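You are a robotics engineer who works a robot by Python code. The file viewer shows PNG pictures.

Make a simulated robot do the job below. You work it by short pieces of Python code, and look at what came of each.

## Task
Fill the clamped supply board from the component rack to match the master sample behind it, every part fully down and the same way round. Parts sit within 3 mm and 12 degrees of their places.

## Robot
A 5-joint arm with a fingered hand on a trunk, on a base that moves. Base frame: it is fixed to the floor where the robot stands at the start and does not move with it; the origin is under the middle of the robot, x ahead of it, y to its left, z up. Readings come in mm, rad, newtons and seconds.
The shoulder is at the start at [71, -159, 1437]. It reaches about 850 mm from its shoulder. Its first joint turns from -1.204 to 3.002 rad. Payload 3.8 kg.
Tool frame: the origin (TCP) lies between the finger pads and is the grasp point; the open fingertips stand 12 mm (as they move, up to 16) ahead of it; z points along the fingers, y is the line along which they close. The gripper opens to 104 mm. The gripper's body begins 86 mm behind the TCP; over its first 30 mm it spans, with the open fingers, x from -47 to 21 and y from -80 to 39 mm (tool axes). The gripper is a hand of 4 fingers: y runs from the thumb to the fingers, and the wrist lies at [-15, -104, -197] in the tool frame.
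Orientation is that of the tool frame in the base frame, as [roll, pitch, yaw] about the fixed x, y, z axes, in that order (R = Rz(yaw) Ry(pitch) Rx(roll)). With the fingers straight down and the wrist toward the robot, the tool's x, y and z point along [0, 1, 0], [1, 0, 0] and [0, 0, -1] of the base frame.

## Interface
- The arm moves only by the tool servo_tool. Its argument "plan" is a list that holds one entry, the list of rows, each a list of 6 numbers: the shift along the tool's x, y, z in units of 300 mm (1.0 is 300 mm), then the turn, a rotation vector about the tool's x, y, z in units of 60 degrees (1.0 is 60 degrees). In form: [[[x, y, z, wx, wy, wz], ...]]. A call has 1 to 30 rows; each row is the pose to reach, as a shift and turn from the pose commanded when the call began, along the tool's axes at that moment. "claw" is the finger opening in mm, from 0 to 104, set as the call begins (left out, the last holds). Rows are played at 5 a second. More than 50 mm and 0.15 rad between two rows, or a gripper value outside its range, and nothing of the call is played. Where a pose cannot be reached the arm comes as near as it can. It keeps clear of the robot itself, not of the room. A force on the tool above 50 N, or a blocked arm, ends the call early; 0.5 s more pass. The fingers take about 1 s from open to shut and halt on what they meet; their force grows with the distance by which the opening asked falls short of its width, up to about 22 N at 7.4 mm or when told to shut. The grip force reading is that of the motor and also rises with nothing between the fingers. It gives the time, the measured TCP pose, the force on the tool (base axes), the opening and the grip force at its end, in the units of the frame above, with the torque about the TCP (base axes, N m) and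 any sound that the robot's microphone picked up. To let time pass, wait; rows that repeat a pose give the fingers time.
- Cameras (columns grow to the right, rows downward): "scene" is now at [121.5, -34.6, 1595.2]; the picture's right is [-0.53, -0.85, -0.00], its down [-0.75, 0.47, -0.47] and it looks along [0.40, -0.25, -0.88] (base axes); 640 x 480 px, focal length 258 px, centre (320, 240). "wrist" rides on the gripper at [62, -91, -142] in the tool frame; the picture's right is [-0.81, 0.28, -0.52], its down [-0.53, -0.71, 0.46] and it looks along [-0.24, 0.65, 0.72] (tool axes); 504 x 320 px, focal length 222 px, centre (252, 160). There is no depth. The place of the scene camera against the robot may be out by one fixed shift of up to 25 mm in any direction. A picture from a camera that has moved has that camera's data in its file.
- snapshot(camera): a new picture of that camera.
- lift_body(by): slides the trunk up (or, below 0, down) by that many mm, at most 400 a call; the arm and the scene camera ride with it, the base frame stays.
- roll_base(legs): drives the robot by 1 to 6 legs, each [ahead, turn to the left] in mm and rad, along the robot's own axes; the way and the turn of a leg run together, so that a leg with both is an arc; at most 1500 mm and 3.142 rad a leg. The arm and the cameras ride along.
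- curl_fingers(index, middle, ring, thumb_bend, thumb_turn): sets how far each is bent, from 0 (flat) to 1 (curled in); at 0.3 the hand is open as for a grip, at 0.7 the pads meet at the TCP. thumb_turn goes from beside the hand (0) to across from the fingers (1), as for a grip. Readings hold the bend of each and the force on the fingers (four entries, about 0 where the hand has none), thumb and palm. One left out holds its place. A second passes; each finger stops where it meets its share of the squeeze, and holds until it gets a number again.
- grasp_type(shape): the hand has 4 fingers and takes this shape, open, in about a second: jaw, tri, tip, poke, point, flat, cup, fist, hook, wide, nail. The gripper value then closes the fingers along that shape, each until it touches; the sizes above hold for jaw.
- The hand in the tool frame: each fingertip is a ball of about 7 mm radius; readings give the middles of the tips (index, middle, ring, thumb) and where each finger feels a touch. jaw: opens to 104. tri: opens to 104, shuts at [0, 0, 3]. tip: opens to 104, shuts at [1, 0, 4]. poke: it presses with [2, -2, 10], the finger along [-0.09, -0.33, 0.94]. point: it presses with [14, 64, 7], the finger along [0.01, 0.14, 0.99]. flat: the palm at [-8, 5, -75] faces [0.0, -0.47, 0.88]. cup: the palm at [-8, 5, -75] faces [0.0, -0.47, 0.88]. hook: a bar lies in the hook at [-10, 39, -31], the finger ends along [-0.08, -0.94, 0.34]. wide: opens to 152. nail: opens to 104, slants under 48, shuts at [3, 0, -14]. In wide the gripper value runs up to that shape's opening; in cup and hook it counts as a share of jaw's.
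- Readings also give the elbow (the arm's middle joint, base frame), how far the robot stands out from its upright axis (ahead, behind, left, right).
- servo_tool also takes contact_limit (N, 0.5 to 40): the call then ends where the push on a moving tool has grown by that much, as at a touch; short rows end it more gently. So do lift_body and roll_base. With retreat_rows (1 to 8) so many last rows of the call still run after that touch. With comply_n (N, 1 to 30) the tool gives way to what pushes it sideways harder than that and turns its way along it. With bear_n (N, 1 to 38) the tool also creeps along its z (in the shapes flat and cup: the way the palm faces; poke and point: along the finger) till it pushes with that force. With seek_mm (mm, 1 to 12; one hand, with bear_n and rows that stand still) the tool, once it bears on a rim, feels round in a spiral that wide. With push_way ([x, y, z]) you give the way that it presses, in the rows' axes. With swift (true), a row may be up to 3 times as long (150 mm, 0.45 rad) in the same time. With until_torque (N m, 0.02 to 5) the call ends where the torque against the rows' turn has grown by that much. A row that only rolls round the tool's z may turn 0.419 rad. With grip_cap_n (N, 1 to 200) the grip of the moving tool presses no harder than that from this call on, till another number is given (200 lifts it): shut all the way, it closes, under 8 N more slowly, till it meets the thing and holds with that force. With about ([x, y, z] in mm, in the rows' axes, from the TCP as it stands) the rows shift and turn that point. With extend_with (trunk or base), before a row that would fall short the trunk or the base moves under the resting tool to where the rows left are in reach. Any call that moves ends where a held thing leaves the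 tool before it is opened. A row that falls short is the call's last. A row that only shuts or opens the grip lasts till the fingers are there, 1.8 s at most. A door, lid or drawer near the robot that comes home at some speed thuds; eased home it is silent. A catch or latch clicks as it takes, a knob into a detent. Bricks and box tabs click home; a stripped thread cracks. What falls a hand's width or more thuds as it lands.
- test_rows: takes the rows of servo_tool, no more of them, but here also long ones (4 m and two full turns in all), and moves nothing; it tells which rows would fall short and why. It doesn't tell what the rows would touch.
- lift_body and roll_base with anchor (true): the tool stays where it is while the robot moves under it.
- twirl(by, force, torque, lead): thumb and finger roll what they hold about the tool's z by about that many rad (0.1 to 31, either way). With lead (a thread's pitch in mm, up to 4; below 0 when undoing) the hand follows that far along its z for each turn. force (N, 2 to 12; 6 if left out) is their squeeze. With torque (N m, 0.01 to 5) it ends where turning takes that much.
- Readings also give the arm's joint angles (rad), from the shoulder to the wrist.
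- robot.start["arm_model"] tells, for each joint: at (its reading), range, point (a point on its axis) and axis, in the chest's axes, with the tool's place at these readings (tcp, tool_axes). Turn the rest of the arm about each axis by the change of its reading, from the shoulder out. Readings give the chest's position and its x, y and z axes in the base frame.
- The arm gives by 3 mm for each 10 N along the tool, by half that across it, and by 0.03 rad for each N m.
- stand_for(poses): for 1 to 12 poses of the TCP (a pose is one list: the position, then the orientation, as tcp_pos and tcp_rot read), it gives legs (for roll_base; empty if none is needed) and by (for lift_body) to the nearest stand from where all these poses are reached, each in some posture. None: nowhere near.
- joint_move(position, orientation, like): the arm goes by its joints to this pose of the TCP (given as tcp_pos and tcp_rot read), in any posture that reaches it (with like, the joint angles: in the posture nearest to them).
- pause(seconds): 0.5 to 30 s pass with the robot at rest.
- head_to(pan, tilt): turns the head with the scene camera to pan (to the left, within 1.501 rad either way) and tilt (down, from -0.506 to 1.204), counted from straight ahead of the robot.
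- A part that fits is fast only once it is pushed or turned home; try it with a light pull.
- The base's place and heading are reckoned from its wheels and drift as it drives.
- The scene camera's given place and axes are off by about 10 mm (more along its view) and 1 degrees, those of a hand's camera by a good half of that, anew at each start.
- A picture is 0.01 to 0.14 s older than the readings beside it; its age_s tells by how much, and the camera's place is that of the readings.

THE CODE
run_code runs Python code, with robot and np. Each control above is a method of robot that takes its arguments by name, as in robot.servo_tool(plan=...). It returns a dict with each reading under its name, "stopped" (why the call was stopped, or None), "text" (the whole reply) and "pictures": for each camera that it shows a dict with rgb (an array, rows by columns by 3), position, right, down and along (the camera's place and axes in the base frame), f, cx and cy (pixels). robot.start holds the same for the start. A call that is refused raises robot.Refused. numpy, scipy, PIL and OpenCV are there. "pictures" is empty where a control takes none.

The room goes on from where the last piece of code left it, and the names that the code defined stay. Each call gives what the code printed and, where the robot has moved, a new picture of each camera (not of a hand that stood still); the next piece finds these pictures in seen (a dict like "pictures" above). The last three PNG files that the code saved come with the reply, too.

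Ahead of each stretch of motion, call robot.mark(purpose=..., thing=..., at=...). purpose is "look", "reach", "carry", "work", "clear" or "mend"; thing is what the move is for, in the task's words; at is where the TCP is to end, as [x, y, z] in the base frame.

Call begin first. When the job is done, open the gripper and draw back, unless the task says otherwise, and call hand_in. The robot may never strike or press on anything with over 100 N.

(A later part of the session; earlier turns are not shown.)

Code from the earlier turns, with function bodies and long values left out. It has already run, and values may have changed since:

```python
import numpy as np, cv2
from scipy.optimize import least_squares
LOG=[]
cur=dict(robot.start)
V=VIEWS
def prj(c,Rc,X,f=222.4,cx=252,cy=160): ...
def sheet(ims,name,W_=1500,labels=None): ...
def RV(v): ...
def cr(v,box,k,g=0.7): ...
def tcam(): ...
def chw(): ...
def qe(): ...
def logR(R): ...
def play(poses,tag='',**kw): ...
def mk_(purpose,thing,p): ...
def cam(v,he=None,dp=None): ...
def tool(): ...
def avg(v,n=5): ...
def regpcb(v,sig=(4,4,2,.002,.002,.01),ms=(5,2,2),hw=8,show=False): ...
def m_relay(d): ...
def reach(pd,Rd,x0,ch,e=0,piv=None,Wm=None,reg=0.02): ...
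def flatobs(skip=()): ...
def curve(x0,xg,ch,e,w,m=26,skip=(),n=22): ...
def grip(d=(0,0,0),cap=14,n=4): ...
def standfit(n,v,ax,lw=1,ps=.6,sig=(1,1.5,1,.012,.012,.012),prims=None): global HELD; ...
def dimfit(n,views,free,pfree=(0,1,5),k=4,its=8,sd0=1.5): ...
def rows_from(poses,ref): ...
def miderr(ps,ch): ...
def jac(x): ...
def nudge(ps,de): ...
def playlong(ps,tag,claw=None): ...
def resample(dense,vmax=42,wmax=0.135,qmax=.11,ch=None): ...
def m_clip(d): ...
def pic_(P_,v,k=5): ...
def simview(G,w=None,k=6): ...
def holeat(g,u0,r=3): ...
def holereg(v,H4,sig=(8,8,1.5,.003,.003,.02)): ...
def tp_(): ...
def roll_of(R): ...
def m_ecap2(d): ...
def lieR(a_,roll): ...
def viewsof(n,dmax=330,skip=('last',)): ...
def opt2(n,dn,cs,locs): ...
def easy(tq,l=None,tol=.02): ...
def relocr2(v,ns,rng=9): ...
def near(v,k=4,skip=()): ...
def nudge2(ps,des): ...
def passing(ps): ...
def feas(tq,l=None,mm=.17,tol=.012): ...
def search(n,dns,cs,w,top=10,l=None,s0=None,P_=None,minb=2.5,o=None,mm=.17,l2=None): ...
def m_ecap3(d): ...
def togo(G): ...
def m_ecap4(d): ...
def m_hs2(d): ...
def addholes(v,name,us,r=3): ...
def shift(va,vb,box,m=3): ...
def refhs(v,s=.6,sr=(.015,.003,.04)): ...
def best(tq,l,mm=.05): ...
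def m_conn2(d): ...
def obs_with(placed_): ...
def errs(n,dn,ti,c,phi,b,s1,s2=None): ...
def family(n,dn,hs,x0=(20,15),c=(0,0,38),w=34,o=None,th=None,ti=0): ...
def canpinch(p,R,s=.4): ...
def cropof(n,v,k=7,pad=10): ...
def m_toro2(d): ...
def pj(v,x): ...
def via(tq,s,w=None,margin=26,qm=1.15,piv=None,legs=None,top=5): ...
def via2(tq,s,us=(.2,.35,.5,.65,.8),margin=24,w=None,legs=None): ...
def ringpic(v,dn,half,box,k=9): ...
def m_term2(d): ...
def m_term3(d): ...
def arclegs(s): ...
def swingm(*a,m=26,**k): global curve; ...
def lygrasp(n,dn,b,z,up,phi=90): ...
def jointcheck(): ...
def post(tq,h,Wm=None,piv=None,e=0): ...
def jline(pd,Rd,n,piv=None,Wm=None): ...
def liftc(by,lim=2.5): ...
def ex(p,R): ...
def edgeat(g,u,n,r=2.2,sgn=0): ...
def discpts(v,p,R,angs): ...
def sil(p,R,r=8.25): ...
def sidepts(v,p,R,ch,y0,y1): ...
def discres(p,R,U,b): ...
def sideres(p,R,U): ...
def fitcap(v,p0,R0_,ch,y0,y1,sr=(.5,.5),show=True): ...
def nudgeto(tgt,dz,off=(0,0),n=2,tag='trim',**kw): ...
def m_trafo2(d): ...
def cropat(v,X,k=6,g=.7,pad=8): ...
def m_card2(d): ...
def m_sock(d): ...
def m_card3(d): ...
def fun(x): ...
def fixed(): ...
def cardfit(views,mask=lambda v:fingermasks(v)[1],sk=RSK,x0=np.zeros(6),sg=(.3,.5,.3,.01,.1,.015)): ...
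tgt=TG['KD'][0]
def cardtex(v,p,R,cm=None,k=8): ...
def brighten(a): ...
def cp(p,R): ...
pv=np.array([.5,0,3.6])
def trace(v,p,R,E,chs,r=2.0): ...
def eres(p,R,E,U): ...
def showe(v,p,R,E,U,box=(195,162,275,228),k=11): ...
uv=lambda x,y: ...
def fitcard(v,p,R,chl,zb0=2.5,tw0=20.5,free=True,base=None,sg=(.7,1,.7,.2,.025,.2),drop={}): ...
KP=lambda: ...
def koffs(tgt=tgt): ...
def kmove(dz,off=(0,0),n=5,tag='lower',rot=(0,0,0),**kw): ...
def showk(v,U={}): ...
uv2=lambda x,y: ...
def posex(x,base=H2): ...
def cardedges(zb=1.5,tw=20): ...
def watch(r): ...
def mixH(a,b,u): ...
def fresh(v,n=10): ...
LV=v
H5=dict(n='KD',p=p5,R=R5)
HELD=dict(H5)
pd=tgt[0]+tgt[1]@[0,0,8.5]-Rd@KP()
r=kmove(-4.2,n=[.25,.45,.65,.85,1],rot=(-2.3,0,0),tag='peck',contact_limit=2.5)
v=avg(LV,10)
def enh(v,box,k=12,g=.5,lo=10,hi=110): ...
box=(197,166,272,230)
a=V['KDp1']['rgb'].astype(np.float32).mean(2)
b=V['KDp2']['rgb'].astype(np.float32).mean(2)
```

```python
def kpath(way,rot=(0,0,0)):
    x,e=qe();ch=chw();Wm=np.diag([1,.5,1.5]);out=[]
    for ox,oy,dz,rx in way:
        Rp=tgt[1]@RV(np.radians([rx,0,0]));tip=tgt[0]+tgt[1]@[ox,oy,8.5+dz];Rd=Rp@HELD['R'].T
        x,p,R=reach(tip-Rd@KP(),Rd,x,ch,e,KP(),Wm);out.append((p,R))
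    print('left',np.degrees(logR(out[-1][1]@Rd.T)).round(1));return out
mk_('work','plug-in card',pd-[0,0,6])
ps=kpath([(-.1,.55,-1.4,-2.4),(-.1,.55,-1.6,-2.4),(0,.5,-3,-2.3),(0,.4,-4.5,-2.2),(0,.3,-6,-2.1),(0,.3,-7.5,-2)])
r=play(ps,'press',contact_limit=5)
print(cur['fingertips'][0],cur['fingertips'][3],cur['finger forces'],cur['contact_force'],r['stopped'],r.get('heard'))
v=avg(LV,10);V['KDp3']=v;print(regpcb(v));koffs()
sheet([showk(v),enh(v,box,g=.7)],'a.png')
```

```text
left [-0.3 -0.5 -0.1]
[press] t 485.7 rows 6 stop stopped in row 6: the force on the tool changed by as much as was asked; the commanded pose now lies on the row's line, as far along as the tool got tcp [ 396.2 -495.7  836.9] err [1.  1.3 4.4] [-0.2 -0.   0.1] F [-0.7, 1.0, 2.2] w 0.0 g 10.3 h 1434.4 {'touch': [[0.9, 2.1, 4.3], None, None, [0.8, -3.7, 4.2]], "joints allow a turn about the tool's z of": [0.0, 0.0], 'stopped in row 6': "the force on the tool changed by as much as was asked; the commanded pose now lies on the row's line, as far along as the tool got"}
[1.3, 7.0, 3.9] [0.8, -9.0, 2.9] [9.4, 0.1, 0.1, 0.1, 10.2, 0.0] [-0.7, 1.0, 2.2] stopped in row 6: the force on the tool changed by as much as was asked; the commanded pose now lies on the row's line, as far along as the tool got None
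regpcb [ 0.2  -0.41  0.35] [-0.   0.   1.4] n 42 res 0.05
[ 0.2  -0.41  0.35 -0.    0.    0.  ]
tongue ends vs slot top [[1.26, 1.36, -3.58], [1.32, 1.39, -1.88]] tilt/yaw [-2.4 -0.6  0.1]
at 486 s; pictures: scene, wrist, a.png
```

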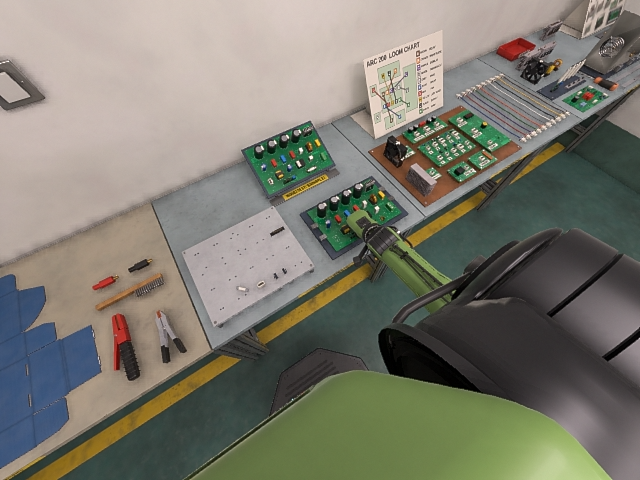

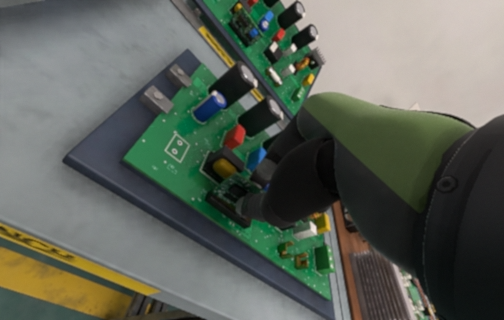

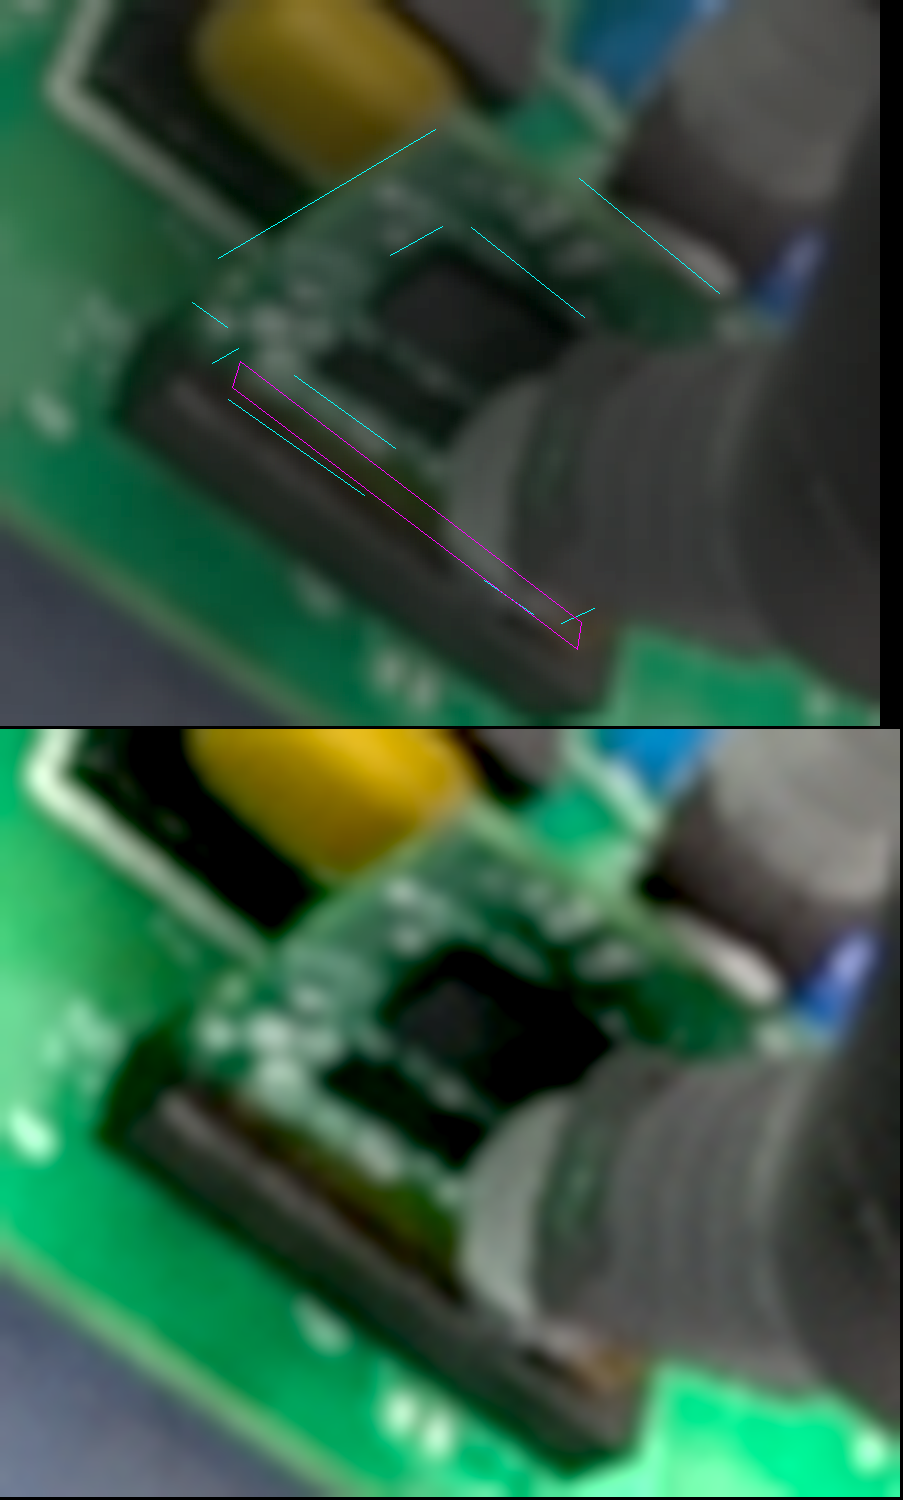

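```python
v=fresh(V['KDp3'],24);V['KDp3']=v
# start: turn about the pinch in the card's plane
def turnH(H,deg):
    Q=RV(H['R']@np.radians(deg));return pv+Q@(H['p']-pv),Q@H['R']
p,R=turnH(H5,[-5,-1.5,3])
ch3={'top':(1,0,0),'ict':(0,1,0),'ics':(0,1,0),'tt':(.3,-.5,-1),'te2':(1,-1,0)}
p6,R6,x6,im=fitcard(v,p,R,ch3,2.3,20.2,free=False,base=H5)
HELD=dict(n='KD',p=p6,R=R6);koffs()
c,Rc=cam(v);X=np.array([[a*1.3,b*20.5,8.5] for a,b in((1,1),(1,-1),(-1,-1),(-1,1))])@tgt[1].T+tgt[0];bx=(195,162,275,228)
cv2.polylines(im,[((prj(c,Rc,X)-bx[:2])*11).astype(np.int32)],True,(255,0,255),1)
sheet([im,enh(v,(232,205,262,230),k=29,g=.8,lo=15,hi=100)],'a.png')
```

```text
shift [-0.32 -0.31 -0.12] turn [ 0.1 -6.1  1.6] sd [3.7 2.1 2.2] zb,tw [ 2.3 20.2] [0.01 0.01] {'top': -0.08, 'ict': -0.53, 'ics': -0.03, 'tt': 1.83, 'te2': -0.29} [ 0.8 -0.7] tongue [-0.17 -1.88 32.07]
tongue ends vs slot top [[1.62, -2.05, -4.77], [-0.22, -1.61, 0.9]] tilt/yaw [-8.2 -0.6 -2.6]
at 486 s; pictures: a.png
```

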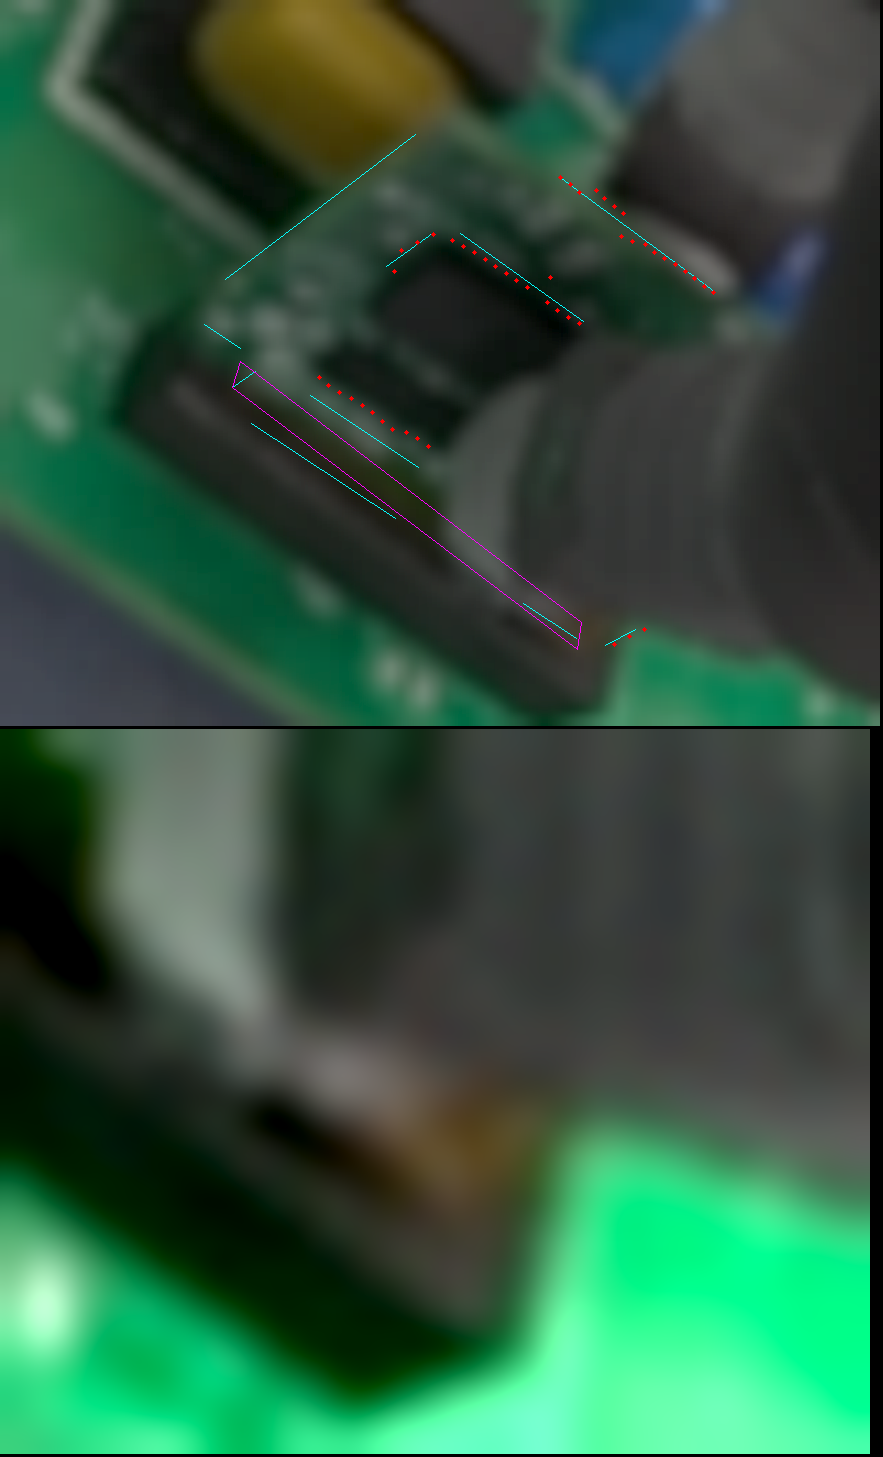

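```python
def rel(ds,tag,**kw):
    """small shifts of the pinch in the socket's axes, orientation kept as far as the arm can"""
    x,e=qe();ch=chw();pt,Rt=tool();out=[];Wm=np.diag([1,1,1.]);P0=pt+Rt@pv
    for d in ds:
        x,p,R=reach(P0+tgt[1]@np.array(d,float)-Rt@pv,Rt,x,ch,e,pv,Wm);out.append((p,R))
    r=play(out,tag,**kw);p1,R1=tool();print('pinch moved',(tgt[1].T@(p1+R1@pv-P0)).round(2),cur['fingertips'][0],cur['fingertips'][3],cur['finger forces'],r['stopped'],r.get('heard'));return r
mk_('mend','plug-in card',tool()[0]+tgt[1]@[-.6,2.3,1.3])
r=rel([(-.3,.3,1.3),(-.6,1.5,1.4),(-.6,2.3,1.3)],'slide')
v=avg(LV,20);V['KDp4']=v;print(regpcb(v));koffs()
sheet([showk(v),enh(v,box,g=.7)],'a.png')
```

```text
[slide] t 486.7 rows 3 stop None tcp [ 394.6 -494.6  838. ] err [-1.6 -0.9 -0.6] [ 0.1  0.  -0. ] F [-0.5, -0.5, -1.0] w 0.0 g 10.0 h 1434.4 {'touch': [[0.9, 3.0, 4.3], None, None, [0.8, -3.8, 4.7]], "joints allow a turn about the tool's z of": [0.0, 0.0]}
pinch moved [-2.1   1.24  0.68] [1.3, 7.0, 3.9] [0.1, -9.2, 2.3] [9.6, 0.1, 0.1, 0.1, 9.5, 0.0] None None
regpcb [ 0.43  0.15 -0.26] [-0.1  0.2  1.4] n 41 res 0.06
[ 0.43  0.15 -0.26 -0.    0.    0.  ]
tongue ends vs slot top [[-0.04, -0.38, -4.34], [-1.77, 0.05, 1.23]] tilt/yaw [-8.  -0.6 -2.5]
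at 487 s; pictures: scene, wrist, a.png
```

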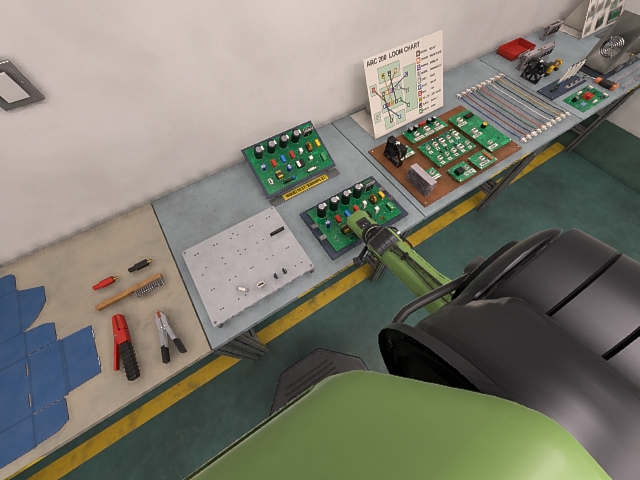

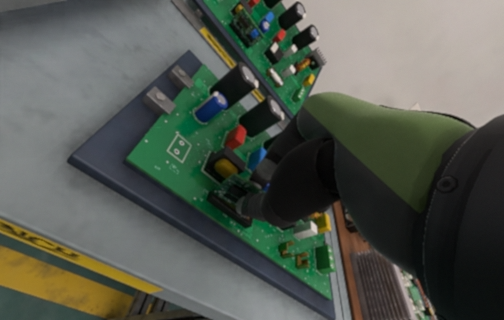

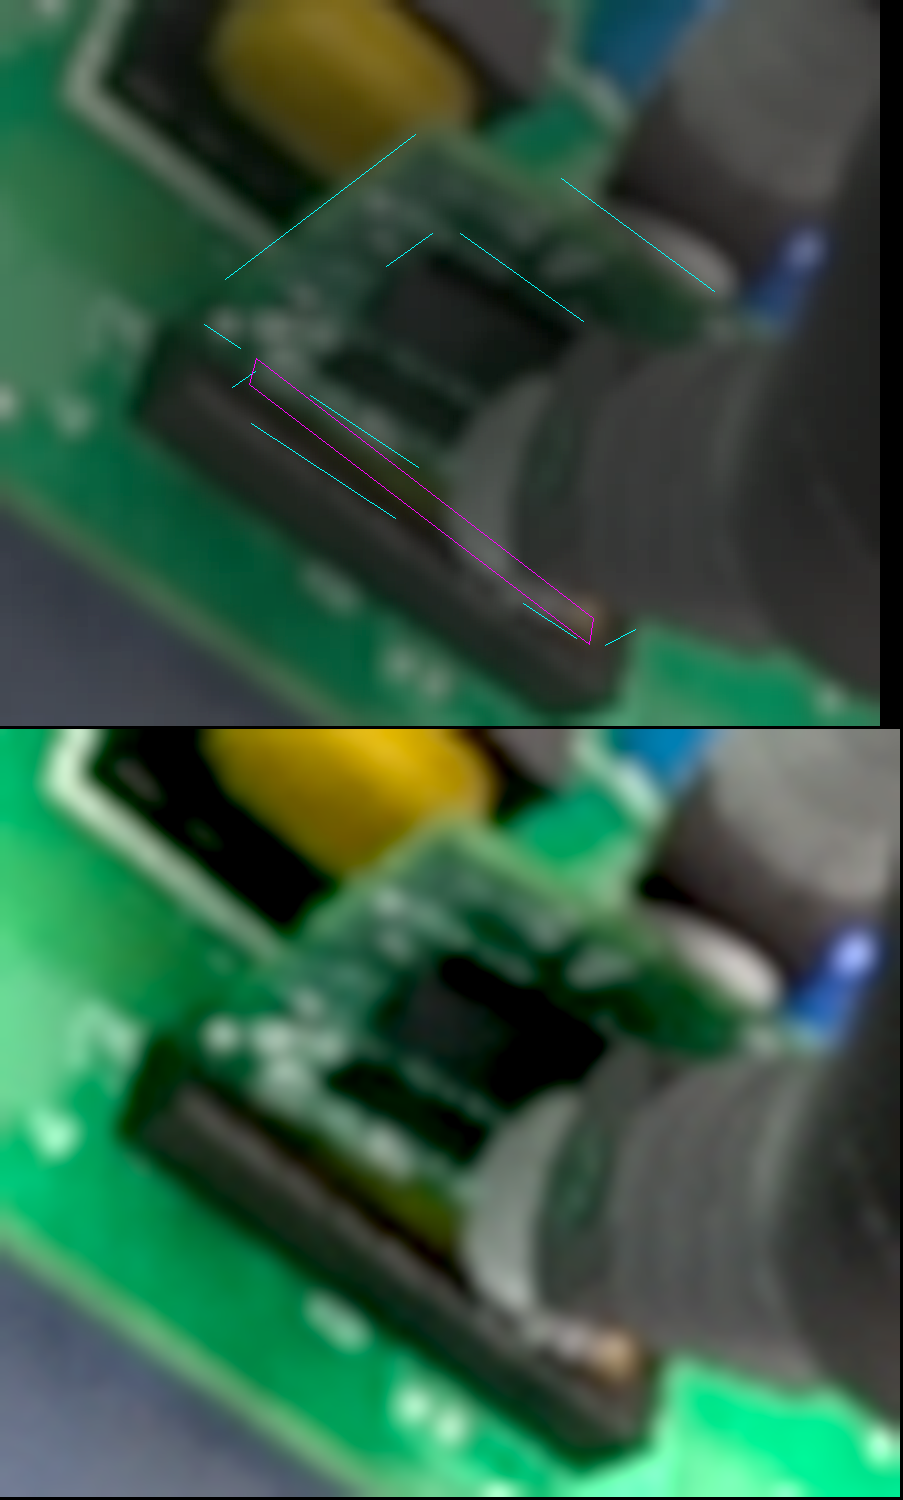

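```python
from scipy.ndimage import gaussian_filter as gf, map_coordinates as mc
from scipy.optimize import minimize
def hp(v):
    a=np.log(v['rgb'].astype(float)[:,:,1]+12);return gf(a,.5)-gf(a,2.5)
ref=V['KDs'];ra=hp(ref)
# face points of the card, and the chips' tops
def planept(uv,H,xc):
    c,Rc=tcam();out=[]
    f=lambda q,u:prj(c,Rc,H['p']+H['R']@[xc,q[0],q[1]])-u
    return np.array([np.r_[xc,least_squares(f,[10,20],args=(u,)).x] for u in uv])
mask=np.zeros((320,504),np.uint8)
poly=(np.array([(225,275),(480,130),(690,300),(640,330),(560,345),(470,400),(430,440),(400,440),(250,335)])/11+[195,162])
cv2.fillPoly(mask,[np.round(poly).astype(np.int32)],1)
ys,xs_=np.nonzero(mask);uv=np.c_[xs_,ys]+.5
P3=planept(uv,H5,-.8)
chip=(P3[:,1]<22)&(P3[:,2]>14)&(P3[:,2]<31)
P3[chip]=planept(uv[chip],H5,-2.3)
def samp(a,u):return mc(a,[u[:,1]-.5,u[:,0]-.5],order=3)
r0=samp(ra,uv)
def track(v,starts):
    a=hp(v);c,Rc=tcam();res=[]
    def pose(x):Q=RV(H5['R']@np.radians(x[3:]));return pv+Q@(H5['p']-pv)+H5['R']@x[:3],Q@H5['R']
    def f(x):
        p,R=pose(x);s=samp(a,prj(c,Rc,P3@R.T+p));return -np.corrcoef(s,r0)[0,1]+.004*np.sum((x[:3]/[.6,1,1])**2)
    for s0 in starts:o=minimize(f,np.r_[0,0,0,s0],method='Powell',options=dict(xtol=.02,ftol=1e-4));res.append((o.fun,o.x))
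    res.sort(key=lambda t:t[0]);print([(round(a_,3),b_.round(1).tolist()) for a_,b_ in res[:2]]);return pose(res[0][1])
def kview(v,p,R):
    c,Rc=cam(v);ct,Rt=tcam()
    # tool -> world through the camera of that picture
    Rw=Rc@Rt.T if np.allclose(prj(c,Rc,c+Rc@Rt.T@(p-ct)),prj(ct,Rt,p),atol=1e-3) else Rc.T@Rt
    pw,Rw2=c+Rw@(p-ct),Rw@R
    print('  ends',[(tgt[1].T@(pw+Rw2@np.array([0,y,2.3])-tgt[0])-[0,y,8.5]).round(2).tolist() for y in(20,-20)],np.degrees(tgt[1].T@logR(Rw2@tgt[1].T)).round(1))
for k in['KDp1','KDp2','KDp3','KDp4']:
    print(k);p,R=track(V[k],[(0,0,0),(-6,0,3),(-9,-2,4)]);kview(V[k],p,R)
HELD=dict(n='KD',p=p,R=R);koffs()
sheet([showk(V['KDp4'])],'a.png')
```

```text
KDp1
[(np.float64(-0.94), [0.0, -0.1, -0.0, 0.0, 0.2, -0.5]), (np.float64(-0.94), [0.0, -0.1, -0.1, 0.0, 0.2, -0.5])]
  ends [[0.46, -0.08, 3.21], [0.07, -0.04, 5.03]] [-2.6 -0.1 -0.6]
KDp2
[(np.float64(-0.924), [0.0, -0.1, -0.0, -1.4, 0.4, 0.3]), (np.float64(-0.923), [-0.2, 0.1, 0.3, -1.4, 0.3, 0.7])]
  ends [[-0.6, -1.23, -2.94], [-0.38, -1.13, -0.17]] [-4.   0.1  0.3]
KDp3
[(np.float64(-0.904), [-0.1, -0.0, -0.2, -4.9, 3.3, 1.7]), (np.float64(-0.904), [-0.2, 0.0, -0.1, -5.2, 3.3, 1.4])]
  ends [[-0.88, -1.14, -5.14], [0.42, -0.79, -0.04]] [-7.4  2.7  1.7]
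KDp4
[(np.float64(-0.885), [-0.2, -0.1, -0.5, -8.4, -0.3, 0.9]), (np.float64(-0.885), [-0.2, 0.0, -0.4, -8.4, -0.4, 1.3])]
  ends [[-0.58, -1.37, -5.55], [0.18, -0.67, 1.84]] [-10.6  -0.8   1.2]
tongue ends vs slot top [[-0.58, -1.37, -5.55], [0.18, -0.67, 1.84]] tilt/yaw [-10.6  -0.8   1.2]
at 487 s; pictures: a.png
```

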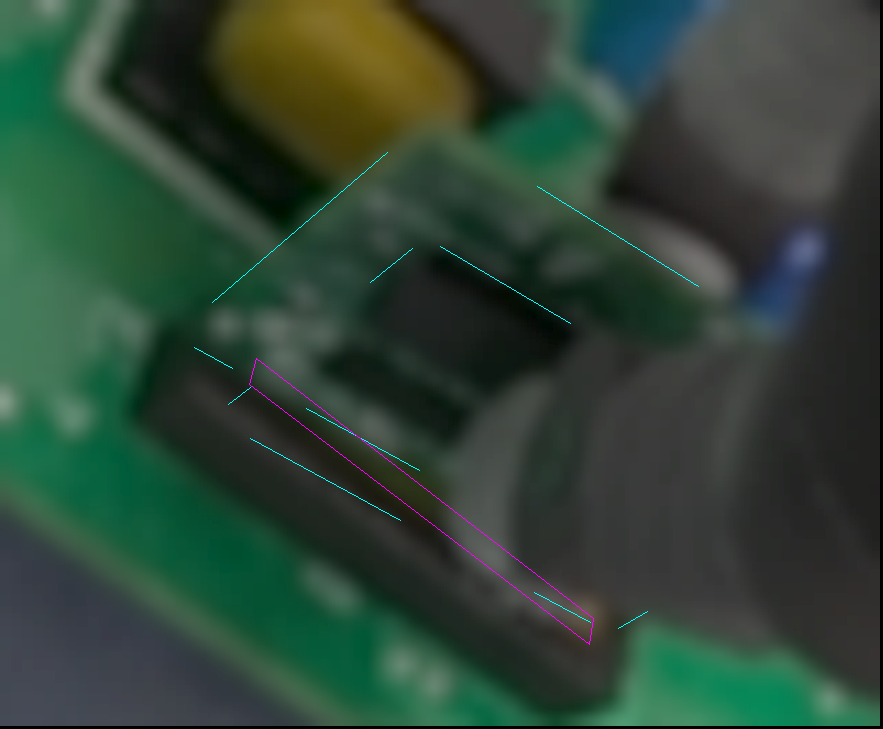

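```python
def pinchpos():
    pt,Rt=tool();return tgt[1].T@(pt+Rt@pv-tgt[0])
print('now',pinchpos().round(2),'seated',(HELD['R'].T@(pv-HELD['p'])).round(2))
mk_('work','plug-in card',tool()[0]+tgt[1]@[.4,.8,-3])
r=rel([(.2,.4,-1),(.3,.7,-2),(.4,.8,-3),(.4,.6,-4)],'press',contact_limit=7)
v=avg(LV,20);V['KDp5']=v;print(regpcb(v))
p,R=track(v,[(0,0,0),(-6,0,2),(-9,-1,2)]);HELD=dict(n='KD',p=p,R=R);koffs();print(pinchpos().round(2))
sheet([showk(v),enh(v,box,g=.7)],'a.png')
```

```text
now [-4.02  7.96 34.13] seated [-3.3   3.81 31.03]
[press] t 487.9 rows 4 stop None tcp [ 395.7 -494.8  836.4] err [ 0.1 -1.   2.7] [-0.1 -0.1 -0.1] F [-0.4, -1.3, 4.4] w 0.0 g 10.4 h 1434.4 {'touch': [[0.1, 3.6, 3.1], None, None, [0.8, -3.1, 4.7]], "joints allow a turn about the tool's z of": [0.0, 0.0]}
pinch moved [ 0.61 -0.41 -1.31] [1.3, 7.0, 3.9] [0.1, -9.2, 2.3] [9.9, 0.0, 0.1, 0.0, 10.6, 0.0] None None
regpcb [-0.04  1.07  0.34] [-0.1  0.2  2.4] n 41 res 0.07
[-0.04  1.07  0.34 -0.    0.    0.  ]
[(np.float64(-0.891), [0.1, -0.4, 0.1, -8.4, 1.6, 0.8]), (np.float64(-0.891), [0.1, -0.4, 0.1, -8.4, 1.6, 1.1])]
tongue ends vs slot top [[-0.54, -0.79, -6.02], [0.24, -0.09, 1.4]] tilt/yaw [-10.7   1.    1. ]
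[-3.32  8.88 33.16]
at 488 s; pictures: scene, wrist, a.png
```

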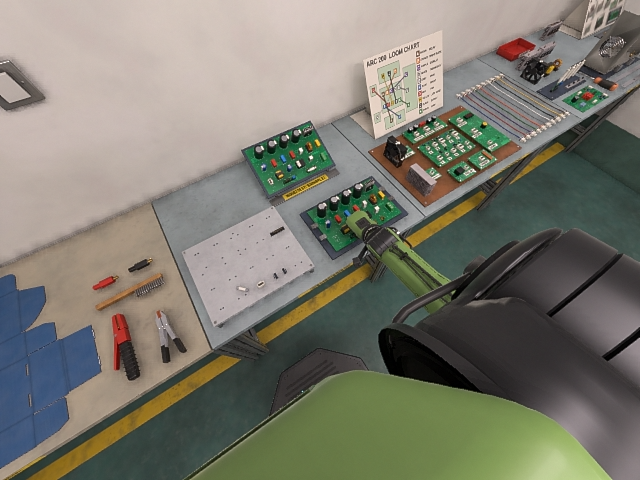

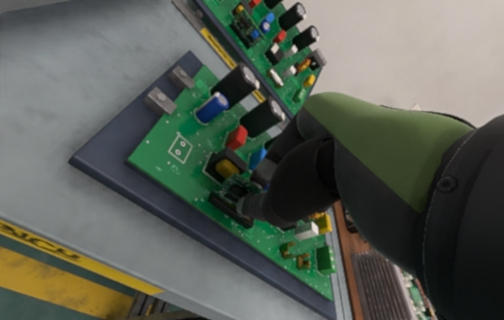

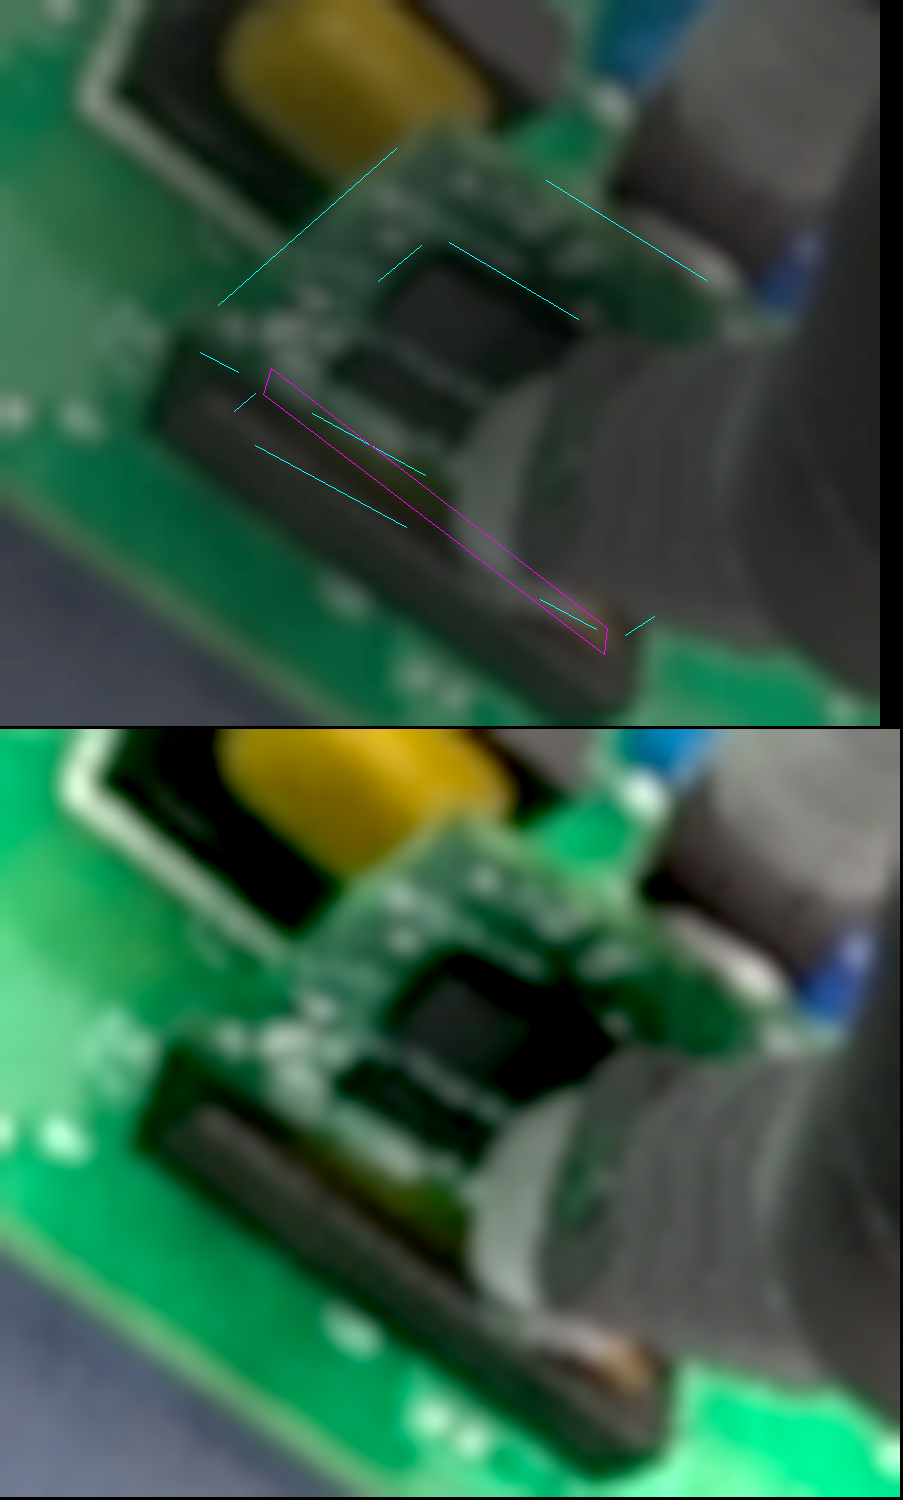

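```python
mk_('work','plug-in card',tool()[0]+tgt[1]@[0,-4.6,-2.8])
r=rel([(0,-.9,-.6),(0,-2,-1.3),(0,-3.1,-2),(0,-4.2,-2.7),(0,-4.9,-3.2)],'rock',contact_limit=6)
v=avg(LV,20);V['KDp6']=v;print(regpcb(v))
p,R=track(v,[(2,0,0),(-4,0,2),(-9,-1,2)]);HELD=dict(n='KD',p=p,R=R);koffs();print(pinchpos().round(2))
sheet([showk(v),enh(v,box,g=.7)],'a.png')
```

```text
[rock] t 489.2 rows 5 stop None tcp [ 395.8 -497.1  836.1] err [0.3 1.2 2.6] [-0.  -0.2 -0.1] F [-1.7, 2.7, 6.8] w 0.0 g 10.2 h 1433.9 {'touch': [[0.8, 3.2, 3.9], None, None, [1.4, -3.2, 4.3]], "joints allow a turn about the tool's z of": [0.0, 0.0]}
pinch moved [ 0.23 -3.71 -0.64] [1.3, 7.0, 3.9] [0.1, -9.2, 2.3] [10.1, 0.1, 0.0, 0.0, 11.5, 0.0] None None
regpcb [ 0.09  0.45 -0.6 ] [-0.2  0.1  2. ] n 44 res 0.06
[ 0.09  0.45 -0.6  -0.    0.    0.  ]
[(np.float64(-0.922), [0.1, -0.3, 0.3, -3.4, 2.6, 0.3]), (np.float64(-0.922), [0.2, -0.3, 0.2, -3.4, 2.6, 0.3])]
tongue ends vs slot top [[-0.27, -1.17, -6.04], [0.05, -0.96, -1.96]] tilt/yaw [-5.8  1.8  0.4]
[-2.84  5.83 31.93]
at 489 s; pictures: scene, wrist, a.png
```

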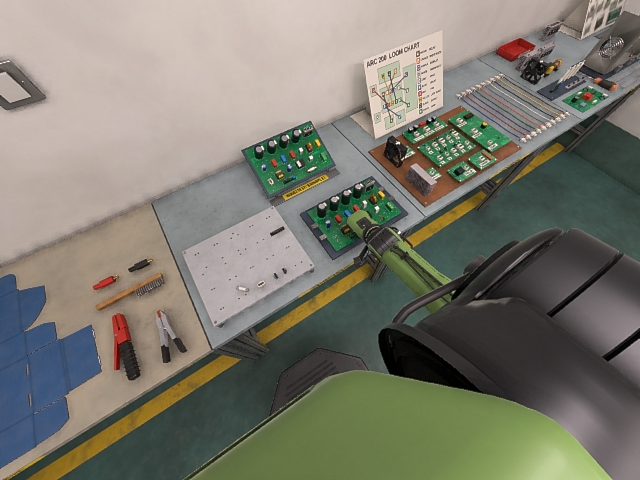

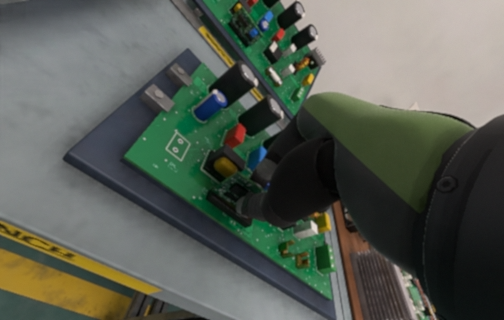

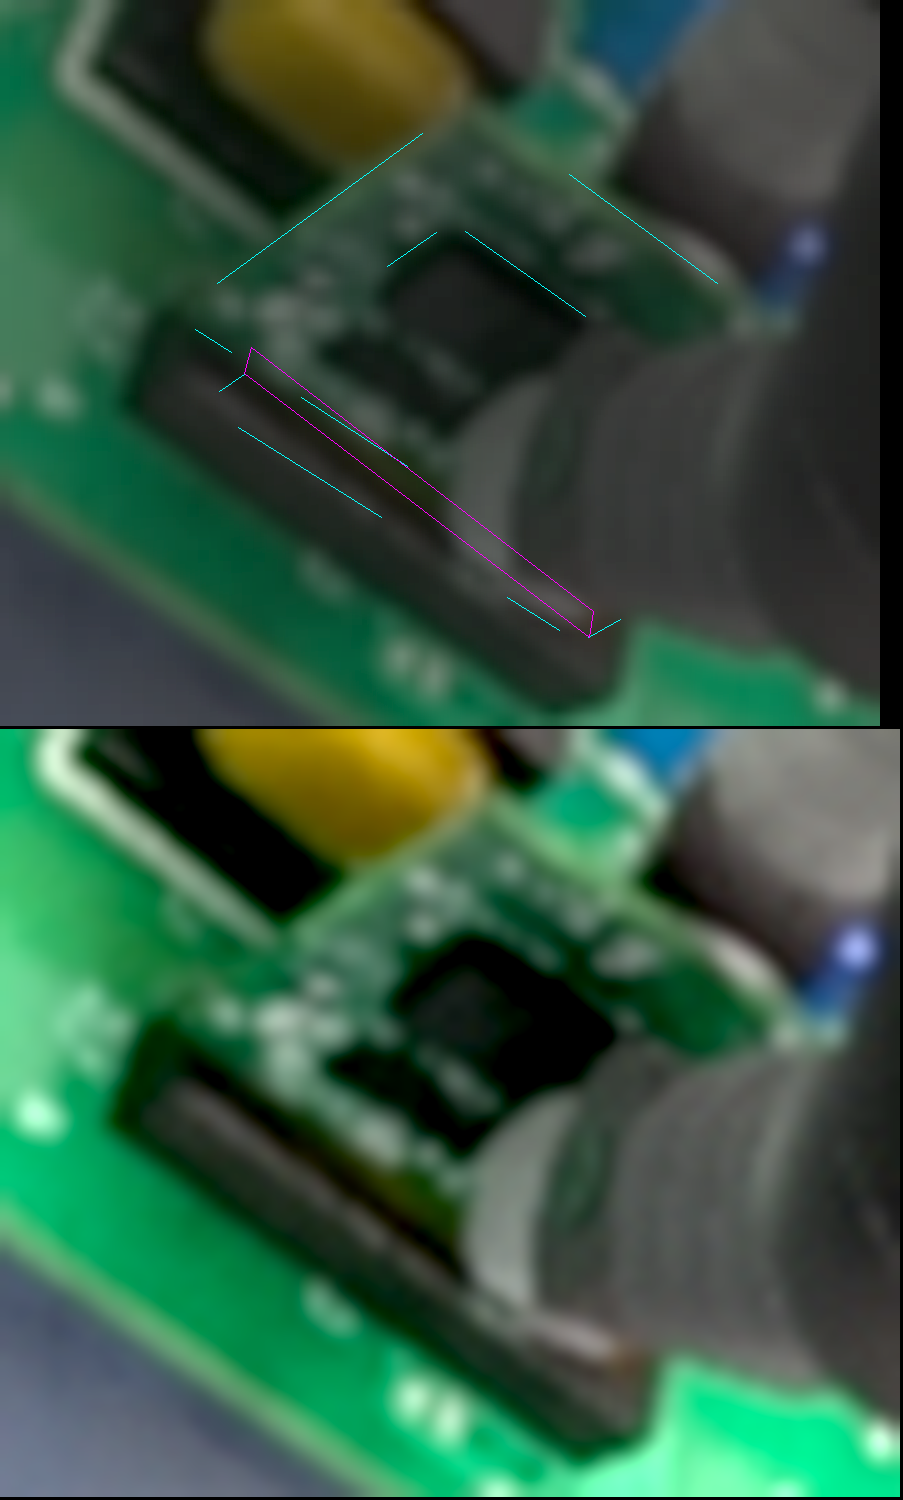

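```python
mk_('work','plug-in card',tool()[0]+tgt[1]@[-.5,-1.5,-1.5])
r=rel([(-.4,.9,-.5),(-.6,1,-1.5),(-.6,.6,-2.5),(-.6,0,-3.3),(-.6,-.5,-4)],'press',contact_limit=8)
v=avg(LV,20);V['KDp7']=v;print(regpcb(v))
p,R=track(v,[(2,0,0),(-4,0,2),(-1,1,0)]);HELD=dict(n='KD',p=p,R=R);koffs();print(pinchpos().round(2))
sheet([showk(v),enh(v,box,g=.7)],'a.png')
```

```text
[press] t 490.5 rows 5 stop None tcp [ 394.3 -498.1  834.4] err [-1.2 -1.2  2.9] [ 0.3 -0.2 -0.5] F [-2.3, 0.1, 12.2] w 0.8 g 10.5 h 1434.1 {'touch': [[3.4, 3.2, 3.8], None, None, [1.8, -3.1, 4.1]], "joints allow a turn about the tool's z of": [0.0, 0.0]}
pinch moved [-1.72 -1.78 -1.12] [3.5, 6.6, 4.2] [1.5, -7.8, 3.0] [11.2, 0.0, 0.0, 0.0, 12.5, 0.0] None None
regpcb [ 0.44  0.62 -0.01] [-0.2  0.2  3.7] n 42 res 0.05
[ 0.44  0.62 -0.01 -0.    0.    0.  ]
[(np.float64(-0.871), [0.8, 0.9, 1.3, -3.9, 2.8, 1.1]), (np.float64(-0.871), [0.8, 0.9, 1.3, -3.9, 2.9, 1.3])]
tongue ends vs slot top [[-0.72, -0.85, -6.26], [-0.07, -0.62, -2.02]] tilt/yaw [-6.1  1.9  0.8]
[-3.82  5.11 30.8 ]
at 491 s; pictures: scene, wrist, a.png
```

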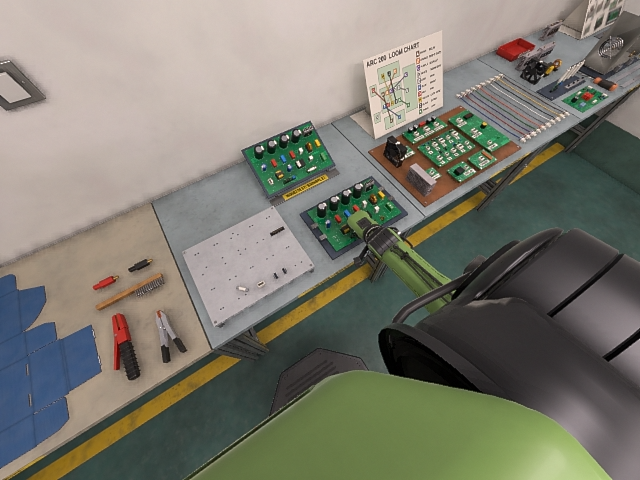

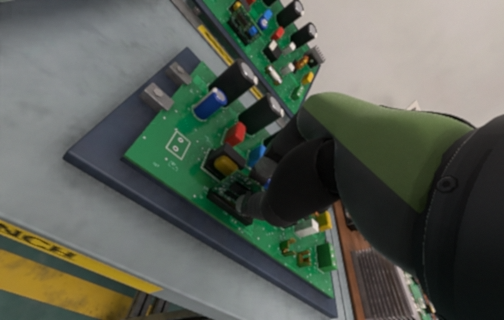

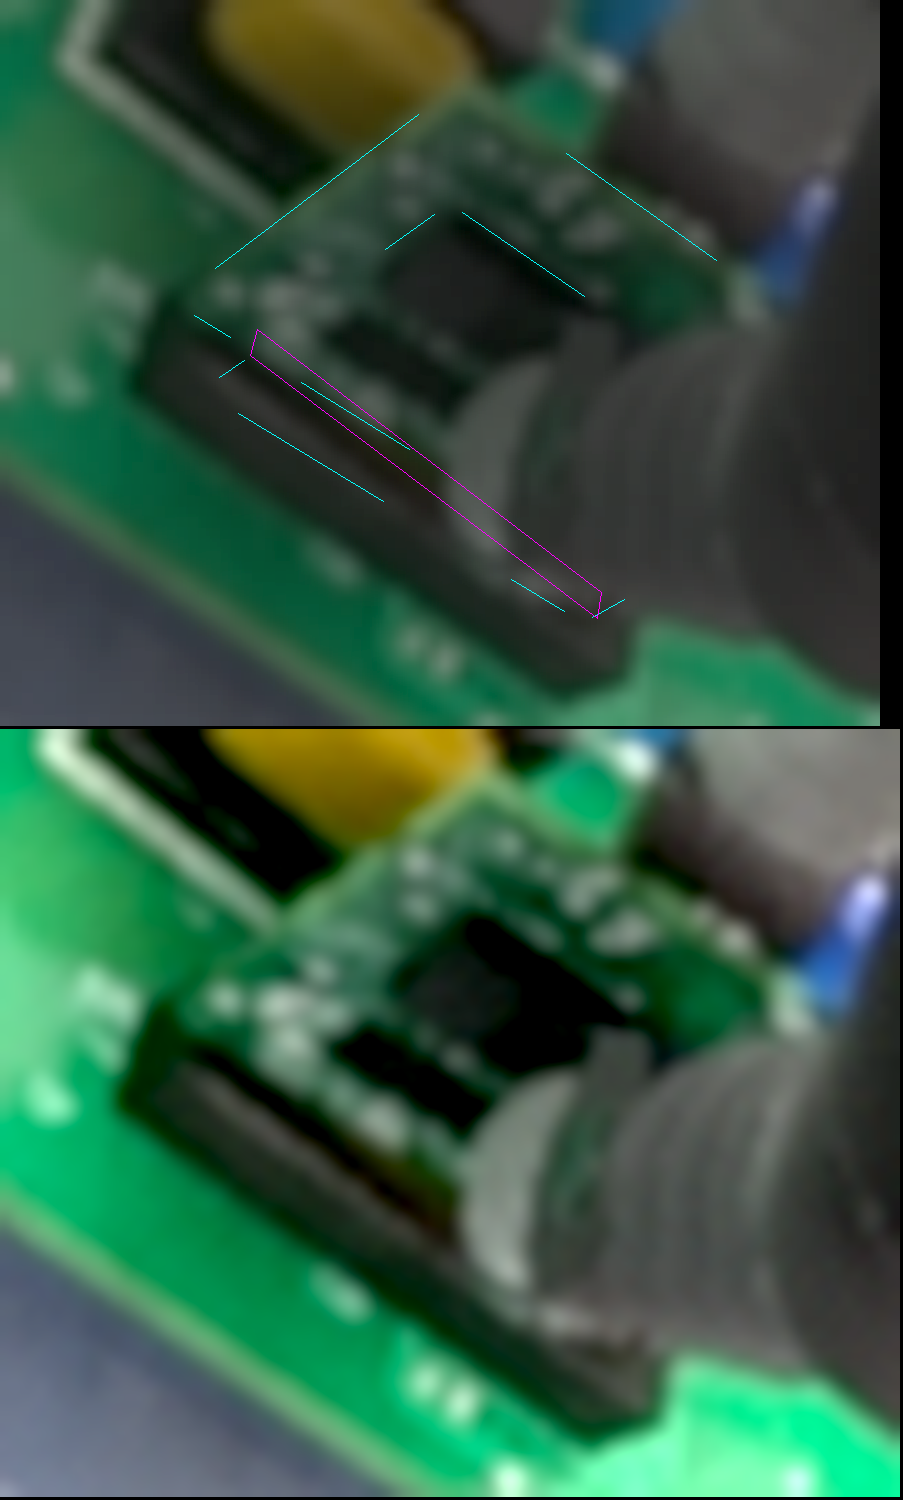

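```python
for i,(tag,r) in enumerate(LOG):
    if r.get('heard'):
        for tag2,r2 in LOG[i-3:i+1]:print(i,tag2,r2['time_s'],r2['tcp_pos'],r2['contact_force'],r2.get('heard'),(r2['stopped'] or '')[:20],r2['grip_force'])
        print()
print(robot.start['text'][:1500])
```

```text
123 lift 260.9 [518.8, -628.2, 865.4] [0.5, -0.2, 0.1] None  14.2
123 lower 261.8 [518.6, -628.9, 848.8] [-0.5, 0.1, -1.0] None  14.1
123 peck 263.1 [516.8, -629.9, 840.6] [0.5, 1.0, 2.3] None  13.7
123 press 264.3 [517.3, -629.7, 840.7] [0.3, 0.8, 3.2] snap stopped in row 3: th 14.1

145 swing 302.9 [521.4, -576.1, 853.1] [0.0, -0.4, -1.3] None  14.6
145 lower 303.8 [520.0, -576.4, 847.6] [0.3, 0.4, -0.5] None  13.6
145 peck 305.6 [521.1, -578.0, 838.8] [-0.1, 0.6, 1.1] None stopped in row 5: th 13.8
145 press 307.0 [520.9, -577.7, 838.8] [-1.6, 0.1, 1.9] snap stopped in row 3: th 13.5

154 swing 319.3 [529.6, -520.6, 857.3] [-1.1, 0.3, 0.2] None  14.0
154 lower 320.3 [527.2, -525.8, 848.6] [-0.5, 0.5, 0.0] None  13.8
154 peck 322.2 [527.8, -522.4, 841.6] [-1.1, -0.9, -0.8] None stopped in row 5: th 13.6
154 press 323.5 [528.0, -522.4, 841.4] [-0.4, -0.6, 1.4] snap stopped in row 3: th 14.0

163 swing 337.5 [530.7, -472.8, 859.2] [-0.2, 0.2, 0.0] None  14.0
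163 lower 338.4 [532.2, -470.6, 849.4] [-0.1, -1.2, -1.2] None  14.4
163 peck 339.8 [532.1, -473.0, 840.2] [0.1, -0.2, 0.6] None  14.4
163 press 341.1 [532.1, -472.8, 839.8] [0.7, 1.4, 1.6] snap stopped in row 3: th 13.9

time_s: 0.0
tcp_pos: [349.4, -560.9, 990.1]
tcp_rot: [-3.14, 0.002, 1.568]
contact_force: [0.2, 0.7, -0.3]
ft_torque: [0.01, -0.01, -0.03]
gripper_width: 103.4
grip_force: 0.0
shape: jaw
bend: [0.3, 0.3, 0.3, 0.3, 0.97]
finger forces: [0.1, 0.0, 0.1, 0.0, 0.0, 0.0]
fingertips: [[6.2, 58.1, 3.5], [-10.8, 59.5, 3.3], [-28.2, 58.9, 0.1], [0.2, -58.6, 1.9]]
joint angles: [-0.923, 1.545, 0.0, 1.401, 0.0, 0.168, 1.545]
elbow: [76.5, -499.6, 1408.5]
trunk travel left (down, up): [-889.0, 51.0]
robot x, y, heading: [-1.1, 12.3, -0.001]
stands out: [425.0, 272.0, 309.0, 626.0]
chest position: [1.9, 8.9, 1437.5]
chest axes: [[1.0, 0.0, 0.0], [0.0, 1.0, 0.0003], [0.0, -0.0003, 1.0]]
head pan, tilt: [-0.56, 1.079]
at 491 s; pictures: none, as the robot has not moved
```

```python
mk_('mend','plug-in card',tool()[0]+tgt[1]@[.5,-2,1.5])
r=rel([(.3,-.3,2),(.6,-1.2,3.8),(.8,-2.2,4.6)],'ease')
v=avg(LV,20);V['KDp8']=v;print(regpcb(v))
p,R=track(v,[(2,0,0),(-4,0,2),(-1,1,0)]);HELD=dict(n='KD',p=p,R=R);koffs();print(pinchpos().round(2))
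sheet([showk(v),enh(v,box,g=.7)],'a.png')
```

```text
[ease] t 491.3 rows 3 stop None tcp [ 394.7 -499.2  835.4] err [-0.9  0.2 -3.5] [ 0.1  0.2 -0.2] F [-1.7, 2.3, 5.6] w 0.9 g 9.9 h 1433.9 {'touch': [[4.0, 3.3, 4.1], None, None, [2.7, -2.7, 3.5]], "joints allow a turn about the tool's z of": [0.0, 0.0]}
pinch moved [-0.18 -2.07  1.09] [3.5, 6.6, 4.2] [1.3, -8.1, 3.1] [10.4, 0.0, 0.0, 0.0, 11.8, 0.0] None None
regpcb [ 0.57  0.59 -0.28] [-0.1  0.3  1.5] n 43 res 0.05
[ 0.57  0.59 -0.28 -0.    0.    0.  ]
[(np.float64(-0.893), [0.7, 1.7, 0.7, -2.8, 3.7, 1.0]), (np.float64(-0.893), [0.7, 1.7, 0.7, -2.7, 3.6, 1.1])]
tongue ends vs slot top [[-0.8, -0.77, -5.85], [-0.3, -0.61, -2.37]] tilt/yaw [-5.   2.9  0.6]
[-3.37  3.83 31.6 ]
at 491 s; pictures: scene, wrist, a.png
```

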